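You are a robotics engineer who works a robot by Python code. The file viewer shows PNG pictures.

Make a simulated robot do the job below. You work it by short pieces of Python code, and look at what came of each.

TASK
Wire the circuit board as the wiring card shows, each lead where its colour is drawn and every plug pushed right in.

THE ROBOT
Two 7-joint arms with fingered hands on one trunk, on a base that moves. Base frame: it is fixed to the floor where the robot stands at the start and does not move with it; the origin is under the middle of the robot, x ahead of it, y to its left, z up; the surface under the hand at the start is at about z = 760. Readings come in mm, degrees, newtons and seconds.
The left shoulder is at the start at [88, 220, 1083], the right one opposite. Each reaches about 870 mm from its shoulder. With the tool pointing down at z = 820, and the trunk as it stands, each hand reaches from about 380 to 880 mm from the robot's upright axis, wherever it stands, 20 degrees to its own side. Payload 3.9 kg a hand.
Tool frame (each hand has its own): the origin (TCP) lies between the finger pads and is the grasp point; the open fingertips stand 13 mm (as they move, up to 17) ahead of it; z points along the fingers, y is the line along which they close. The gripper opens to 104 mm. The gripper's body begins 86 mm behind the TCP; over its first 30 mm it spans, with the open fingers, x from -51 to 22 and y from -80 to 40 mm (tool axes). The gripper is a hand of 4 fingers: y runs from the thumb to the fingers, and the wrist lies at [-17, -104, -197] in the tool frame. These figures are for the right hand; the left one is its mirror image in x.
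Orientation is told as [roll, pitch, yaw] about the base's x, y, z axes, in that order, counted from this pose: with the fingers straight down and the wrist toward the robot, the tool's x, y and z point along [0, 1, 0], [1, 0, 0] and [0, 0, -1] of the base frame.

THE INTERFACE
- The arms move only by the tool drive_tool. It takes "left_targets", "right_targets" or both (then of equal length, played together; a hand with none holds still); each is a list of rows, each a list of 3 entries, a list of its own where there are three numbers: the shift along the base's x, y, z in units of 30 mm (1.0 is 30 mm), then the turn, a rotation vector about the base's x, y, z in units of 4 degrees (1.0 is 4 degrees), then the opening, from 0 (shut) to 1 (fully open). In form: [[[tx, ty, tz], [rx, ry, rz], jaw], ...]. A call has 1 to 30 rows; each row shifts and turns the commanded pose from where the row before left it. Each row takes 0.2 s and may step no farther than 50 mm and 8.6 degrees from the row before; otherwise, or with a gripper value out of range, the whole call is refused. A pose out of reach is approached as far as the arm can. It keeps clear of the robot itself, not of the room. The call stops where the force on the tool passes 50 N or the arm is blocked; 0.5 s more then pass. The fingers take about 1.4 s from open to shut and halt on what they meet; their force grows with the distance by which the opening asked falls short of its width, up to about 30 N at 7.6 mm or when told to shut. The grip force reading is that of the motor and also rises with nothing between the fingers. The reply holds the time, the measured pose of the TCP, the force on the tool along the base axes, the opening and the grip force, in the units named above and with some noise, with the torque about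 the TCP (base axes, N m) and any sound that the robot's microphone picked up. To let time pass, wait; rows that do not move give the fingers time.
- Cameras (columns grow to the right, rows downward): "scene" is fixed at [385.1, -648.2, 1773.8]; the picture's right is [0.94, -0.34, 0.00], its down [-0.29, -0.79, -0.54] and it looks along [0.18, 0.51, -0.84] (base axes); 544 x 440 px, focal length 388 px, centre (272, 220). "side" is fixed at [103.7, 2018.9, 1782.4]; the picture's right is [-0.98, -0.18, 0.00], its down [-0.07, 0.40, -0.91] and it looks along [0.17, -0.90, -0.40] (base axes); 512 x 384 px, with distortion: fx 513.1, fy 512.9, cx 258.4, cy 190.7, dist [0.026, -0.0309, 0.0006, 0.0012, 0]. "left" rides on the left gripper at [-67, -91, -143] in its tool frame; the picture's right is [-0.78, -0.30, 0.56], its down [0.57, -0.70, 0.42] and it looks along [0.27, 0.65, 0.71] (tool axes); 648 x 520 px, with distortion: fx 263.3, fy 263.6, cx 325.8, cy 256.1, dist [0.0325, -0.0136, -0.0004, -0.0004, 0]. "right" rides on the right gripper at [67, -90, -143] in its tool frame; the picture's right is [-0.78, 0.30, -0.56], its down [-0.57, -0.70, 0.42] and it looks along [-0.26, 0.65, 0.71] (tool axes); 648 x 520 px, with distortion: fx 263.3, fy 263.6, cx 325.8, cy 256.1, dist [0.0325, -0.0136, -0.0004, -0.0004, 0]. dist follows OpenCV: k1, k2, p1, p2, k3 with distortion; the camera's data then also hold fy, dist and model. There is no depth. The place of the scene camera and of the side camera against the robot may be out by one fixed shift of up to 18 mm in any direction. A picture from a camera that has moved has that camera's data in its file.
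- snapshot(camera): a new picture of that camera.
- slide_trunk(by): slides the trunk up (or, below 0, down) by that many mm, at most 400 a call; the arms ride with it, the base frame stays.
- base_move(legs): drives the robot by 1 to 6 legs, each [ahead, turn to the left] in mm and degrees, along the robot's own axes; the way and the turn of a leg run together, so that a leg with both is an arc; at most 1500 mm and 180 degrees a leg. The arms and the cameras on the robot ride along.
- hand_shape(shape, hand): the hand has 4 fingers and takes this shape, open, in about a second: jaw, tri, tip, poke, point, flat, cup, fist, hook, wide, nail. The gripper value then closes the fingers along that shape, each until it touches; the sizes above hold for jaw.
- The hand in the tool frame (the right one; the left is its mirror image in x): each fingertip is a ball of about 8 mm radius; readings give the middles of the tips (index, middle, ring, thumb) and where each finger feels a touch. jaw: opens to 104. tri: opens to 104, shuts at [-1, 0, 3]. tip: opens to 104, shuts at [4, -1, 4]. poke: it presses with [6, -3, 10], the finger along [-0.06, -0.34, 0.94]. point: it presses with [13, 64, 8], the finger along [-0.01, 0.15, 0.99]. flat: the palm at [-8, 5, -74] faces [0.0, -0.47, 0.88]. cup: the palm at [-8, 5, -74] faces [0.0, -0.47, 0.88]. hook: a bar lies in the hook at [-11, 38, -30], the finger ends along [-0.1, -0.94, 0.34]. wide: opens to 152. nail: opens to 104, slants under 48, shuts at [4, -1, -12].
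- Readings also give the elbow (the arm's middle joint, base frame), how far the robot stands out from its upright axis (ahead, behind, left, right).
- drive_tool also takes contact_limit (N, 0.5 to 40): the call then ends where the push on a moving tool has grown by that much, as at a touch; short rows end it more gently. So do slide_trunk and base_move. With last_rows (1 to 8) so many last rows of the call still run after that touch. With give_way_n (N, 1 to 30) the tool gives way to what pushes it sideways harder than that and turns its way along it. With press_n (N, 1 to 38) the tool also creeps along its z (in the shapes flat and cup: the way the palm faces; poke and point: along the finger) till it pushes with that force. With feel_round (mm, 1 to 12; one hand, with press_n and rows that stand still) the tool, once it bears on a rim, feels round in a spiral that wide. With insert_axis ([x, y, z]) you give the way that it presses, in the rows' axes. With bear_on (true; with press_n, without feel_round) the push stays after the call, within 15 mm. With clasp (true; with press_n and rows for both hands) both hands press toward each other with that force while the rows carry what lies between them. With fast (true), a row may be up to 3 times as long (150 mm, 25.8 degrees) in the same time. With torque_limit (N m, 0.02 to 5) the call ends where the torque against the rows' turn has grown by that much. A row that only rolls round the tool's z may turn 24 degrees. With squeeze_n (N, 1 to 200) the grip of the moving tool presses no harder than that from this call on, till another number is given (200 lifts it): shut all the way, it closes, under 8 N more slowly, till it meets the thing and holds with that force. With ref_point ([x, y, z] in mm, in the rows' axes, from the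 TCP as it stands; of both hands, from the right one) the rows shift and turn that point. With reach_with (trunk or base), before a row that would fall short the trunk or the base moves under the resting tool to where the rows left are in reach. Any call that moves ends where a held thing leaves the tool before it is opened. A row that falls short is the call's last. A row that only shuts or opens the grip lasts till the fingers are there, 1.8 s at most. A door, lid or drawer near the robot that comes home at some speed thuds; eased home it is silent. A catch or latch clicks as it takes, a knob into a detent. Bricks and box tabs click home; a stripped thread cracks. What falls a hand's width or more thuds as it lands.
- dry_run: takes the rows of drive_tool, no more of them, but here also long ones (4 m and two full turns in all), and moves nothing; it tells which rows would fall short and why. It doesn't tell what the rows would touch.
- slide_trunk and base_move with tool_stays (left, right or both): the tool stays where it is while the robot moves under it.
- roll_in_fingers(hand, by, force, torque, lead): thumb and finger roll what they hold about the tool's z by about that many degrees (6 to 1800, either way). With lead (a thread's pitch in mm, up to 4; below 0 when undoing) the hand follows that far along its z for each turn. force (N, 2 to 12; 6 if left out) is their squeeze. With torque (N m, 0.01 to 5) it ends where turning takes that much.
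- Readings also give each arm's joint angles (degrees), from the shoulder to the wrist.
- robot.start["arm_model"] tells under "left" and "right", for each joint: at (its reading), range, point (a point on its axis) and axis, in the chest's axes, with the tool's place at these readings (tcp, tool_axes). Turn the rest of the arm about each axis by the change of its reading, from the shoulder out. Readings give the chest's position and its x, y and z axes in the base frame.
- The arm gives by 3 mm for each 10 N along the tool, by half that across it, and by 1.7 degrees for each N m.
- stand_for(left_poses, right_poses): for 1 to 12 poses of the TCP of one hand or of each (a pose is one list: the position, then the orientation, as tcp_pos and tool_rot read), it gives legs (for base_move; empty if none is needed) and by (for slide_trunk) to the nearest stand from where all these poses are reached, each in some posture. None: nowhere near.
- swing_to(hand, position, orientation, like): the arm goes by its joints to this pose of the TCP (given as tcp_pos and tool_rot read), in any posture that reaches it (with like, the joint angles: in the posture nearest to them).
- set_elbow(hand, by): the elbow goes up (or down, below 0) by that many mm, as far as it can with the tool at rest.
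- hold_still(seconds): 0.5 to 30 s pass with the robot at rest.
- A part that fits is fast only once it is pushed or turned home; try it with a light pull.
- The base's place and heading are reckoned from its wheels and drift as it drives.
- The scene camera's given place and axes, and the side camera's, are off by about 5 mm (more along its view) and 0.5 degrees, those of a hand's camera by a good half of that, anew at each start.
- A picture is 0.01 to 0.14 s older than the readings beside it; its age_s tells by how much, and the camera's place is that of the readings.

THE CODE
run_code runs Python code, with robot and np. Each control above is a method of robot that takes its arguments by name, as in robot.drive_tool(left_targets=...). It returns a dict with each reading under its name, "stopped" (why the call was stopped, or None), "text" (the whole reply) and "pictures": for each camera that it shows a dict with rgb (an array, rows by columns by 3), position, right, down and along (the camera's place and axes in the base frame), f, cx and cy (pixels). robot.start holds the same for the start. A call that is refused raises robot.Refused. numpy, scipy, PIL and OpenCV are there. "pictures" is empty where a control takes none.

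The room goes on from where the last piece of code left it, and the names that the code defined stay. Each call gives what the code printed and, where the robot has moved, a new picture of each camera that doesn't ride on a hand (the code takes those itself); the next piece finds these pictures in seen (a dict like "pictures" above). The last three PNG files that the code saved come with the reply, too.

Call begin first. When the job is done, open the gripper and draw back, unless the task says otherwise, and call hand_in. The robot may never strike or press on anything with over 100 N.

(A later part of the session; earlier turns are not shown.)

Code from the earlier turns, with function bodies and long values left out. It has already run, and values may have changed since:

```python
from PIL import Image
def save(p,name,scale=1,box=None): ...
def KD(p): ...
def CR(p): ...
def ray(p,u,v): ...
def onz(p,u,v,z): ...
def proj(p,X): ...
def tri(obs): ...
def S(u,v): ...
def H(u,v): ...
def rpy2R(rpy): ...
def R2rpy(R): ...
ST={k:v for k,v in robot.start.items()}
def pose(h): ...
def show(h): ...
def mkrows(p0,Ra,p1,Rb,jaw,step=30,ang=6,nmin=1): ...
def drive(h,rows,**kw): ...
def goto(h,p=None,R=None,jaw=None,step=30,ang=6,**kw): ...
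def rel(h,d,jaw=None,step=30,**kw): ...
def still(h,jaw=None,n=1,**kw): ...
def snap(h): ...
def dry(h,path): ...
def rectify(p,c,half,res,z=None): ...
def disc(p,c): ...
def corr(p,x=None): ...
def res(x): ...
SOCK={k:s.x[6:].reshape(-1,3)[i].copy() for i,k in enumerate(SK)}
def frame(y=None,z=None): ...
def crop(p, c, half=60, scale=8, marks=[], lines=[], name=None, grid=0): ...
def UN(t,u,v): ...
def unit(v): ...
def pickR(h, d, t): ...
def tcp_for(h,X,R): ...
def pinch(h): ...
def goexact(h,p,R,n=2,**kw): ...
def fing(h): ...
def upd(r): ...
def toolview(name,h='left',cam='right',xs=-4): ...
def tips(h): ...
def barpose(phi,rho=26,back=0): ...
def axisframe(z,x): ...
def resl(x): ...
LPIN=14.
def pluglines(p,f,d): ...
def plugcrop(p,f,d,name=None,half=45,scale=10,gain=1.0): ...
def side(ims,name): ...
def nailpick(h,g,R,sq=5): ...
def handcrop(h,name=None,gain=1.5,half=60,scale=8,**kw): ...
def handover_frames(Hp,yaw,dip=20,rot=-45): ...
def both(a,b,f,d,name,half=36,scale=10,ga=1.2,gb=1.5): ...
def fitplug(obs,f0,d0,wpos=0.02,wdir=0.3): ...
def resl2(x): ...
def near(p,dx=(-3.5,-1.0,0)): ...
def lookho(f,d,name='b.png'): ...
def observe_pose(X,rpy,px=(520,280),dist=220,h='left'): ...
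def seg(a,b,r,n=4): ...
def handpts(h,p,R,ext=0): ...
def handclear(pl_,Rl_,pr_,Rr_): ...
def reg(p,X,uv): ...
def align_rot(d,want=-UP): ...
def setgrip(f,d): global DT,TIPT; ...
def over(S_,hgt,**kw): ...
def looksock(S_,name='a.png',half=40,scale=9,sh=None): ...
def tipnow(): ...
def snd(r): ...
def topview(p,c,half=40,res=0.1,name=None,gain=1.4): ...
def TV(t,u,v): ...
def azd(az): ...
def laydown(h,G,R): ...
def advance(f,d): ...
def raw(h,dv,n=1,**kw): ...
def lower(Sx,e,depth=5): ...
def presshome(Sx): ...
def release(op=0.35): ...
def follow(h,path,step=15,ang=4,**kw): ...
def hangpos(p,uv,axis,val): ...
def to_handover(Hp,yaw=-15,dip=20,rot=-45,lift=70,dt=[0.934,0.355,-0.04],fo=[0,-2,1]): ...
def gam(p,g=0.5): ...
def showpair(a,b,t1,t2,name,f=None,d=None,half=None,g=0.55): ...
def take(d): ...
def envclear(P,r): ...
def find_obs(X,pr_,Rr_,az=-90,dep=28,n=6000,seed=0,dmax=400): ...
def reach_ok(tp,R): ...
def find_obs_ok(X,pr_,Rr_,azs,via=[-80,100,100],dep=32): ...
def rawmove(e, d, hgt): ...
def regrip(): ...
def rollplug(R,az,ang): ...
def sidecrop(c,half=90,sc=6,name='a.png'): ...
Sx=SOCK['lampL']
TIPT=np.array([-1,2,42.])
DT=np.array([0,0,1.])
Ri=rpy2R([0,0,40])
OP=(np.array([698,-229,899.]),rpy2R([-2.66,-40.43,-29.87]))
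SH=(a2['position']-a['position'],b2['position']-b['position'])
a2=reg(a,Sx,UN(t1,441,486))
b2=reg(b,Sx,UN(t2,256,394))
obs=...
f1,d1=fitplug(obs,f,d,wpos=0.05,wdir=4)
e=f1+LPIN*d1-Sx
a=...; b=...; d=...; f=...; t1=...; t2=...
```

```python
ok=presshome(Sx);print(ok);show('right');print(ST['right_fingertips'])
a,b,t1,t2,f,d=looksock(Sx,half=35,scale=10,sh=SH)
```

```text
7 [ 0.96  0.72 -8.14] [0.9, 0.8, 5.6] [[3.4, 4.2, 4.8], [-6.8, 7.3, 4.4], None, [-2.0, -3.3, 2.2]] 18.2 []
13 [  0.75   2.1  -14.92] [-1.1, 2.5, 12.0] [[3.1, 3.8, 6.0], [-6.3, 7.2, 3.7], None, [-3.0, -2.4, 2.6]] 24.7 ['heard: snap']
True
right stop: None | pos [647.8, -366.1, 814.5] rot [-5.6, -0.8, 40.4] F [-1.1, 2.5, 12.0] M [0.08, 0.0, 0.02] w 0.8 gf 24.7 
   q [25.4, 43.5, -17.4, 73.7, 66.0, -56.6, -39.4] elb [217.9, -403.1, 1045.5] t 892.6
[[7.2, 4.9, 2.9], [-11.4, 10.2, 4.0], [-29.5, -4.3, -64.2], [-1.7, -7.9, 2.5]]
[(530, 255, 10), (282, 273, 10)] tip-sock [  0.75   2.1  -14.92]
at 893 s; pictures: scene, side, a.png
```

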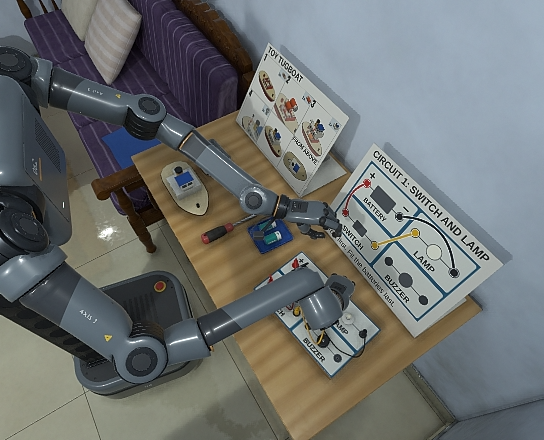

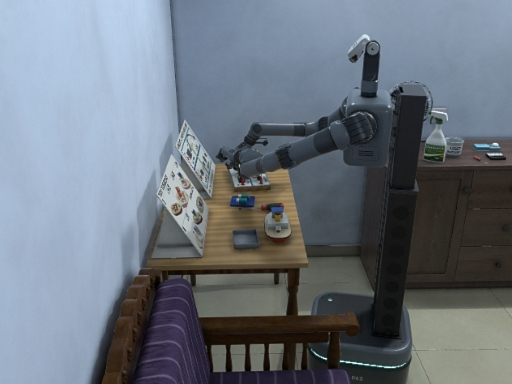

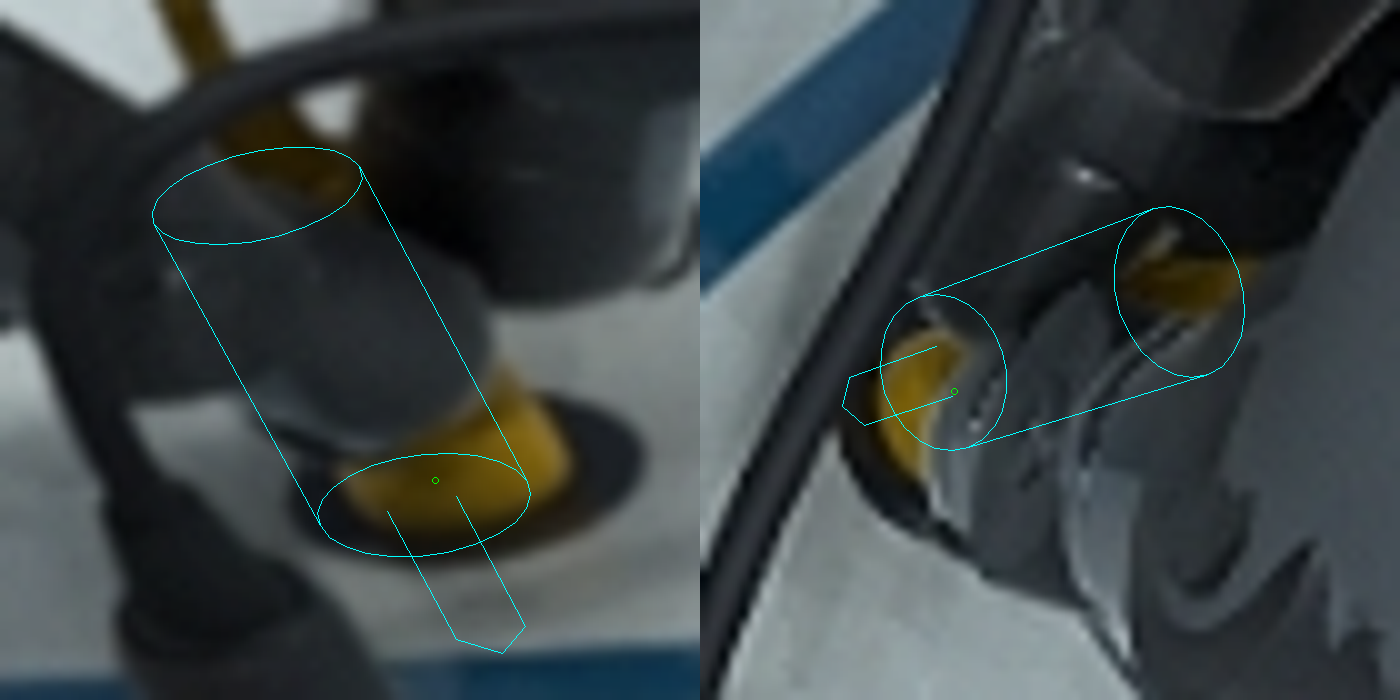

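```python
r=still('right',n=4,press_n=1.5,insert_axis=[0,0,-1],squeeze_n=13)
still('right',0.22,n=3);raw('right',[0,0,30],6,contact_limit=2);print(ST['right_touch'],ST['right_ft_force'])
a=corr(snap('left'));save(a,'l0.png')
r=raw('right',[0,0,40],8,contact_limit=2);print(ST['right_touch'],ST['right_ft_force']);show('right')
a=corr(snap('left'));b=corr(snap('right'));save(a,'l.png');save(b,'r.png')
```

```text
None [1.1, 0.0, 0.2]
None [0.4, 0.0, 0.4]
right stop: None | pos [646.4, -368.7, 885.8] rot [-5.3, -0.3, 40.1] F [0.4, 0.0, 0.4] M [-0.02, -0.05, 0.02] w 21.8 gf 0.0 
   q [25.6, 48.5, -14.3, 82.9, 66.6, -63.9, -32.8] elb [214.0, -423.9, 1062.1] t 898.7
at 899 s; pictures: scene, side, l0.png, l.png, r.png
```

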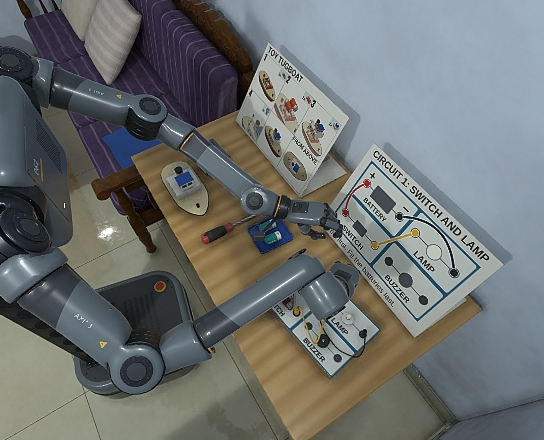

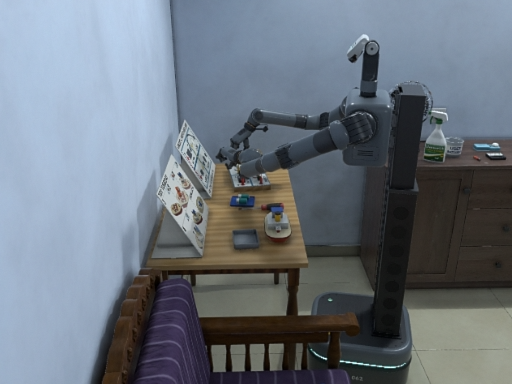

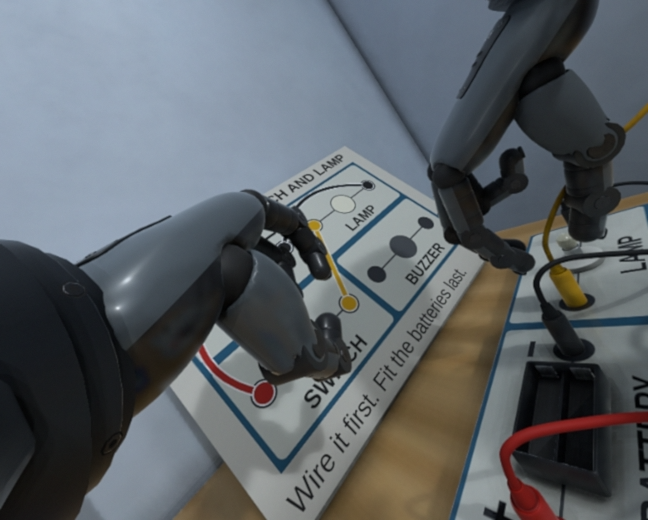

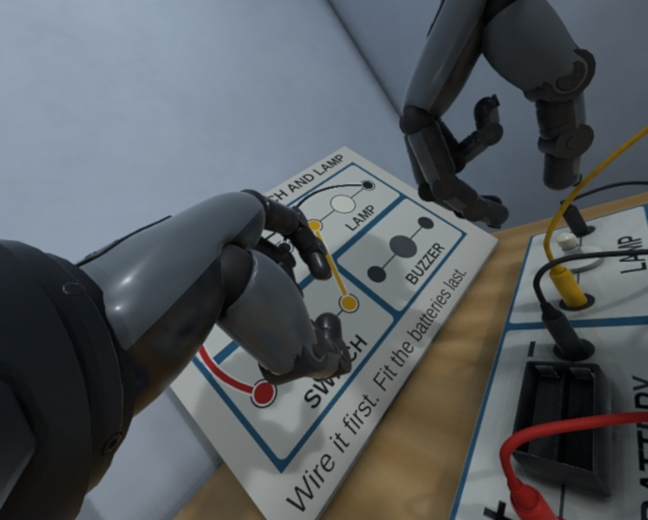

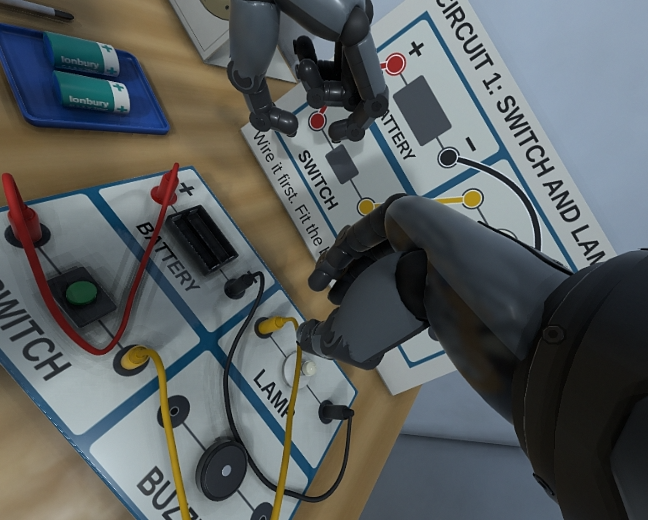

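```python
rel('right',[0,0,130],step=15,contact_limit=3);show('right')
goto('right',[470,-480,1060],rpy2R([45,0,0]),step=20);show('right')
a0=corr(snap('left'))
goto('left',OP[0]+[-80,100,100],OP[1],step=20);show('left')
a1=corr(snap('left'))
V=(np.array([520,-110,900.]),rpy2R([-15,-40,-5]));print(np.round(envclear(*handpts('left',*V))),dry('left',[V])['text'].split('\n')[0])
goto('left',*V,step=20,contact_limit=5);still('left');show('left')
a2=corr(snap('left'));save(a2,'l.png');b=corr(snap('right'));save(b,'r.png')
def seat(p,k,half=22,sc=10):
    X=SOCK[k];q=proj(p,X+[0,0,12])[0]
    return crop(gam(p,0.65),q,half,sc,lines=pluglines(p,X,np.array([0,0,-1.])))[0]
ims=[seat(a2,k) for k in ('bat+','swL','bat-','swR','lampL','lampR')]
W=ims[0].size[0];M=Image.new('RGB',(3*W,2*W))
for i,im in enumerate(ims):M.paste(im,((i%3)*W,(i//3)*W))
M.save('a.png')
```

```text
right stop: None | pos [647.4, -368.0, 1015.9] rot [-5.3, -0.4, 40.3] F [1.2, 0.0, -0.4] M [-0.04, 0.01, 0.0] w 21.8 gf 0.1 
   q [32.5, 54.9, -9.5, 89.7, 71.1, -76.5, -25.4] elb [230.2, -440.0, 1103.9] t 904.5
right stop: None | pos [471.1, -481.5, 1057.6] rot [44.8, 0.3, 0.0] F [-0.4, 0.1, -0.1] M [0.01, -0.01, 0.02] w 21.8 gf 0.1 
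   q [-3.9, 54.0, 37.3, 97.4, 98.7, -87.0, 10.0] elb [78.3, -468.4, 1066.8] t 907.4
left stop: None | pos [617.6, -129.6, 999.5] rot [-2.6, -40.4, -30.1] F [-0.4, 0.2, -0.8] M [0.04, 0.03, 0.0] w 25.6 gf 0.0 
   q [65.3, 36.8, -86.6, 96.9, -21.5, -42.7, 106.4] elb [345.5, 320.1, 1144.3] t 909.7
[110. 241. 245.  93.  96. 118.  79.  98. 193. 119. 246.] every row is in reach
left stop: None | pos [519.3, -111.4, 900.6] rot [-15.6, -40.2, -4.5] F [0.4, -0.4, -0.4] M [0.03, -0.01, -0.07] w 25.6 gf 0.1 
   q [46.2, 28.9, -90.7, 99.8, -38.3, -69.3, 118.3] elb [294.7, 306.6, 1045.0] t 916.1
at 916 s; pictures: scene, side, l.png, r.png, a.png
```

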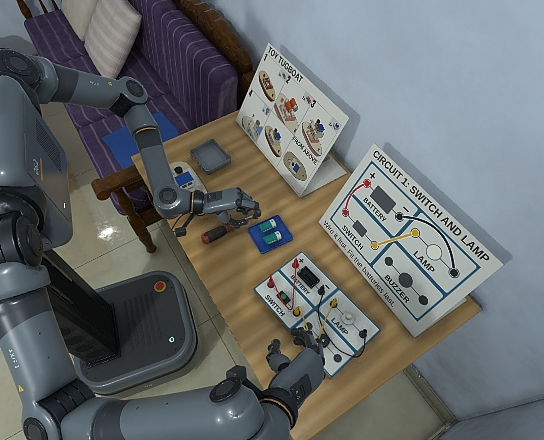

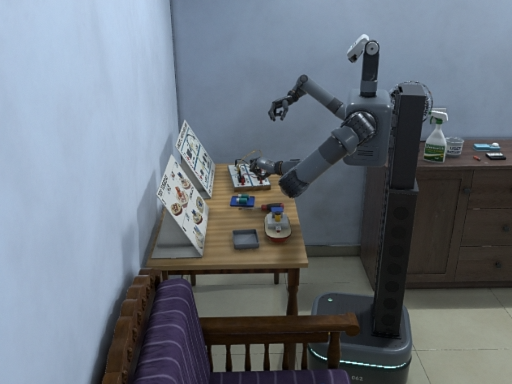

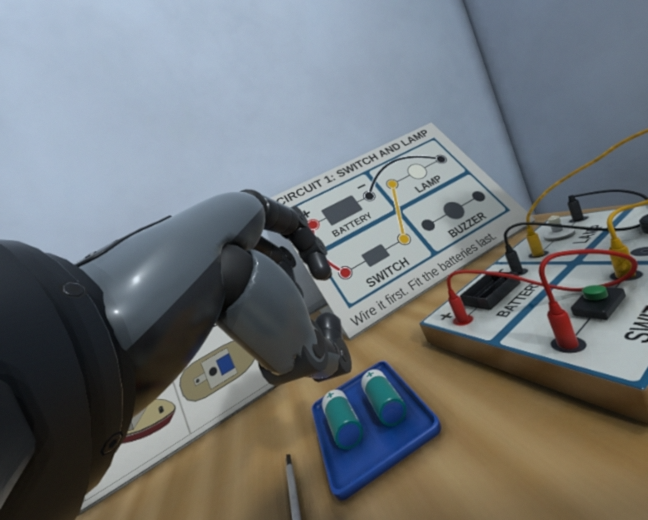

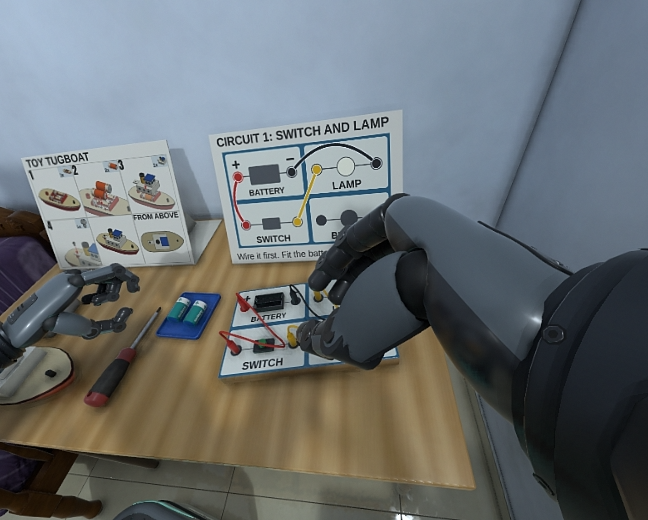

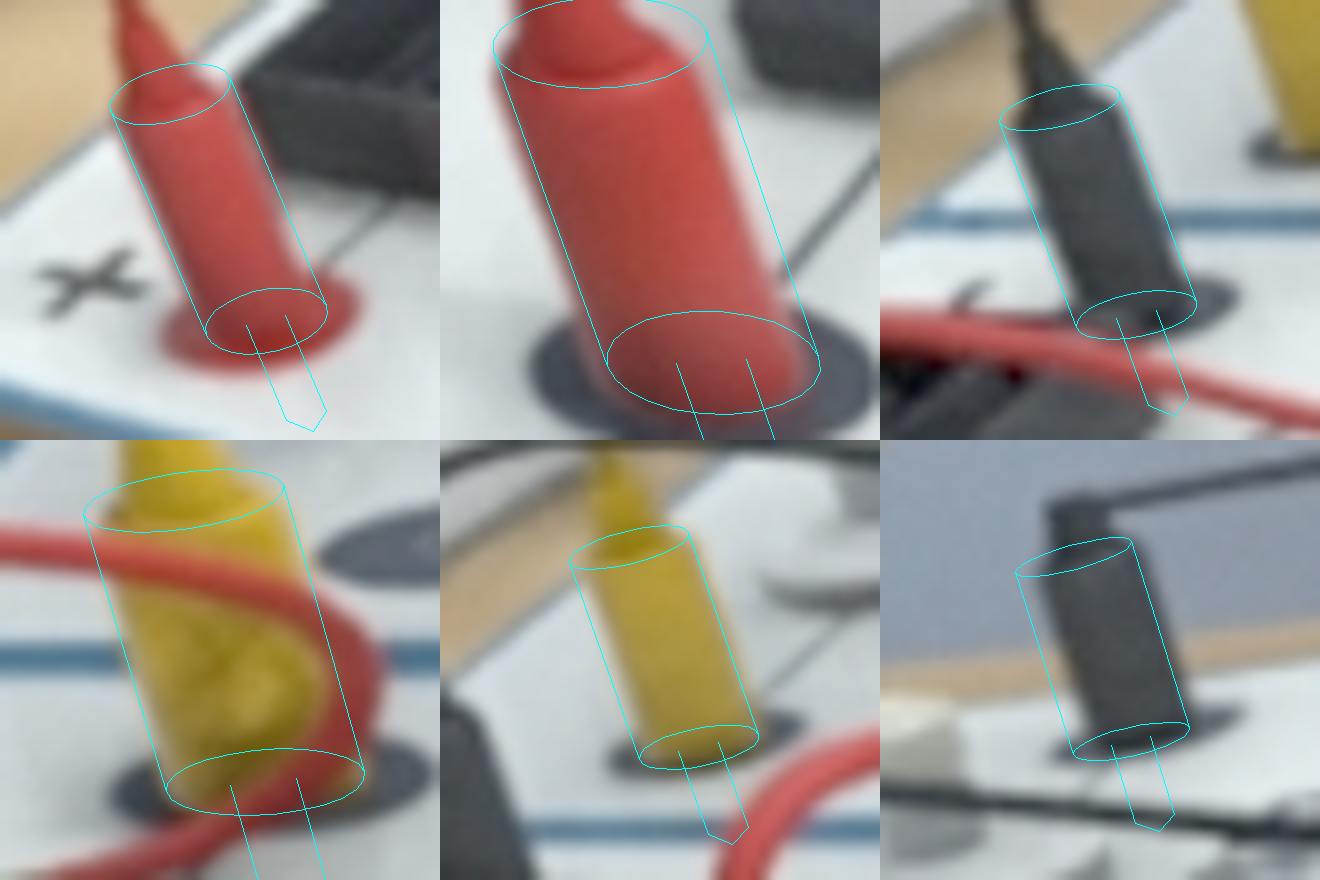

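```python
goto('left',[520,-60,1030],rpy2R([-12,-25,-12]),step=20);goto('left',[500,90,1080],rpy2R([-15,-10,-15]),step=20,jaw=1.0);still('left',1.0,n=4);show('left')
goto('right',[430,-560,1090],rpy2R([45,0,0]),step=20,jaw=1.0);still('right',1.0,n=4);show('right')
robot.hold_still(seconds=4)
sc=corr(snap('scene'));s0=robot.start['pictures']['scene']
A=Image.fromarray(np.array(s0['rgb']).astype(np.uint8)).crop((120,30,510,420)).resize((780,780),Image.BICUBIC)
B_=Image.fromarray(np.array(sc['rgb']).astype(np.uint8)).crop((120,30,510,420)).resize((780,780),Image.BICUBIC)
side([A,B_],'a.png')
crop(sc,proj(sc,np.array([600,-350,800.]))[0],75,7)[0].save('b.png')
save(corr(snap('left')),'l.png')
```

```text
left stop: None | pos [498.5, 91.7, 1081.2] rot [-14.7, -9.9, -15.0] F [-0.4, -0.4, 0.4] M [0.0, -0.02, -0.01] w 98.6 gf 0.0 
   q [52.9, 85.8, -55.7, 143.9, 47.6, -49.7, 76.7] elb [198.5, 487.6, 1246.0] t 920.9
right stop: None | pos [430.1, -559.4, 1090.9] rot [45.3, 0.0, 0.1] F [-0.6, 0.5, 0.0] M [0.01, 0.03, -0.01] w 104.0 gf 0.1 
   q [-2.9, 60.9, 44.7, 82.9, 103.6, -96.6, 2.6] elb [80.3, -486.2, 1099.8] t 923.2
at 927 s; pictures: scene, side, a.png, b.png, l.png
```

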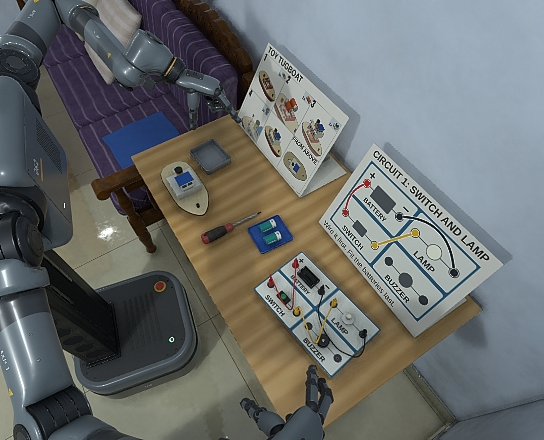

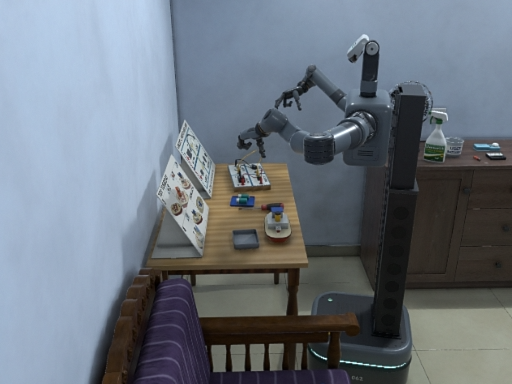

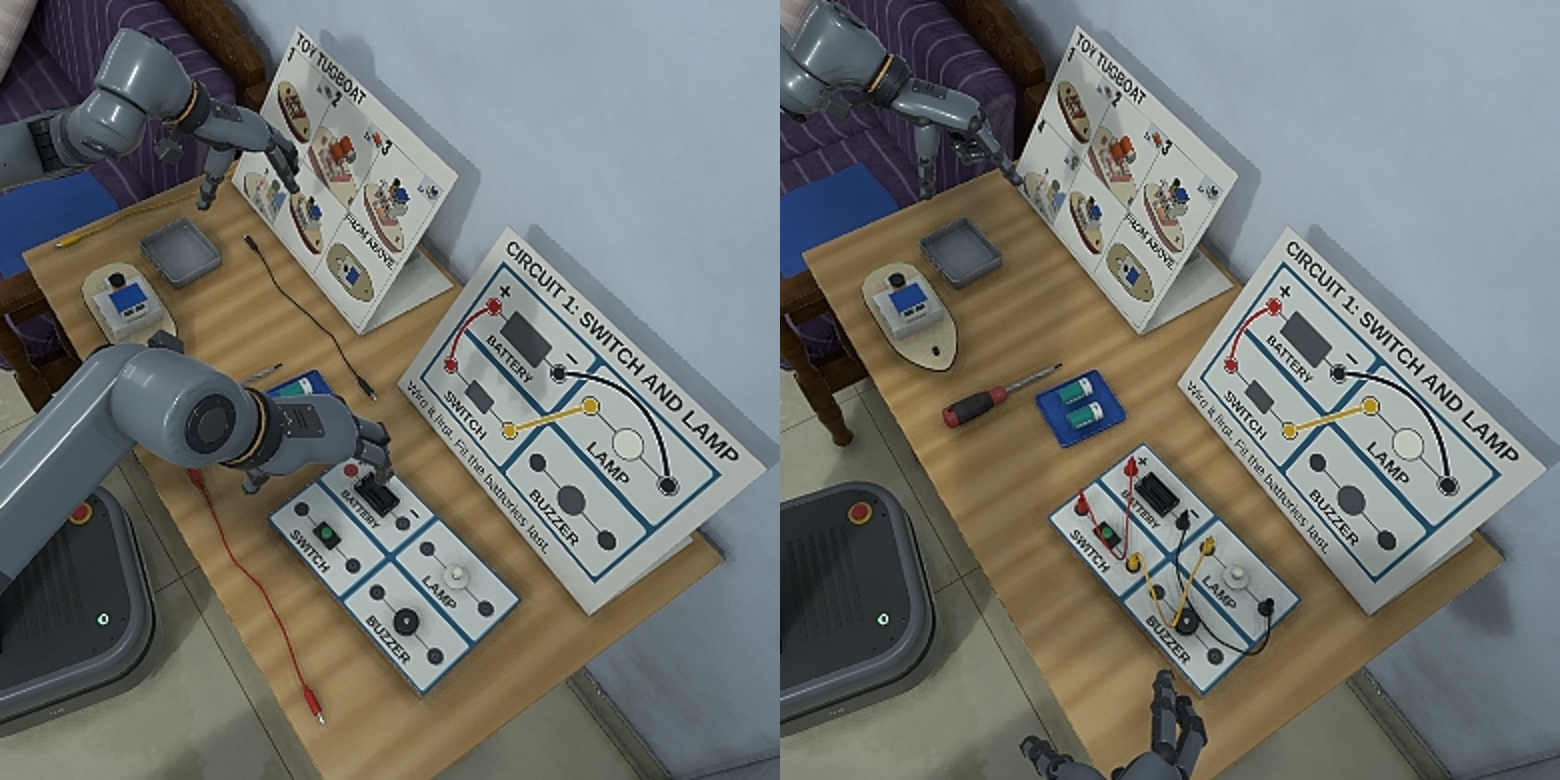

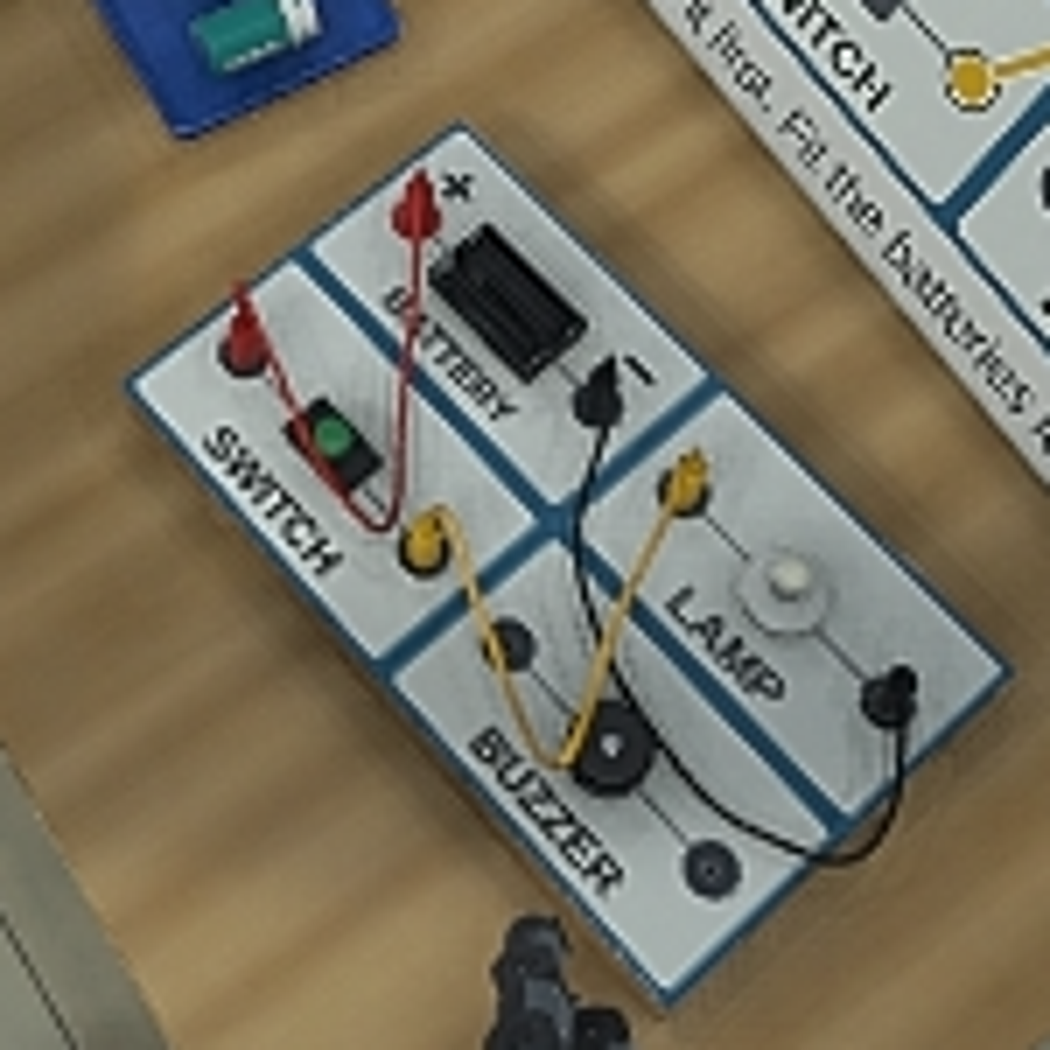

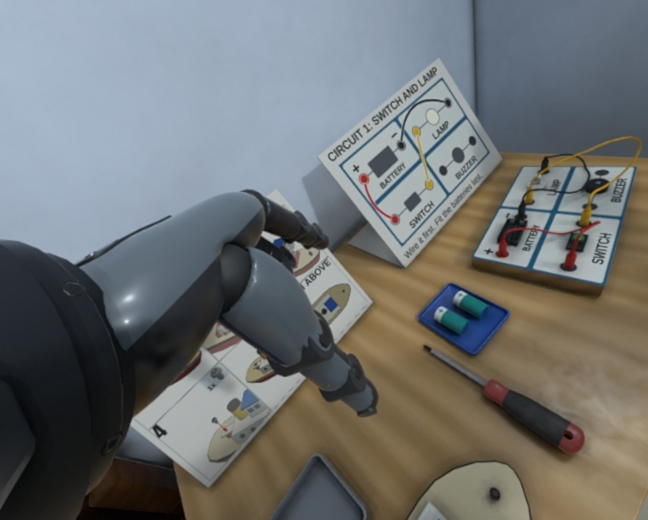

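Request:
hand_in()

```text
Handed in.
```

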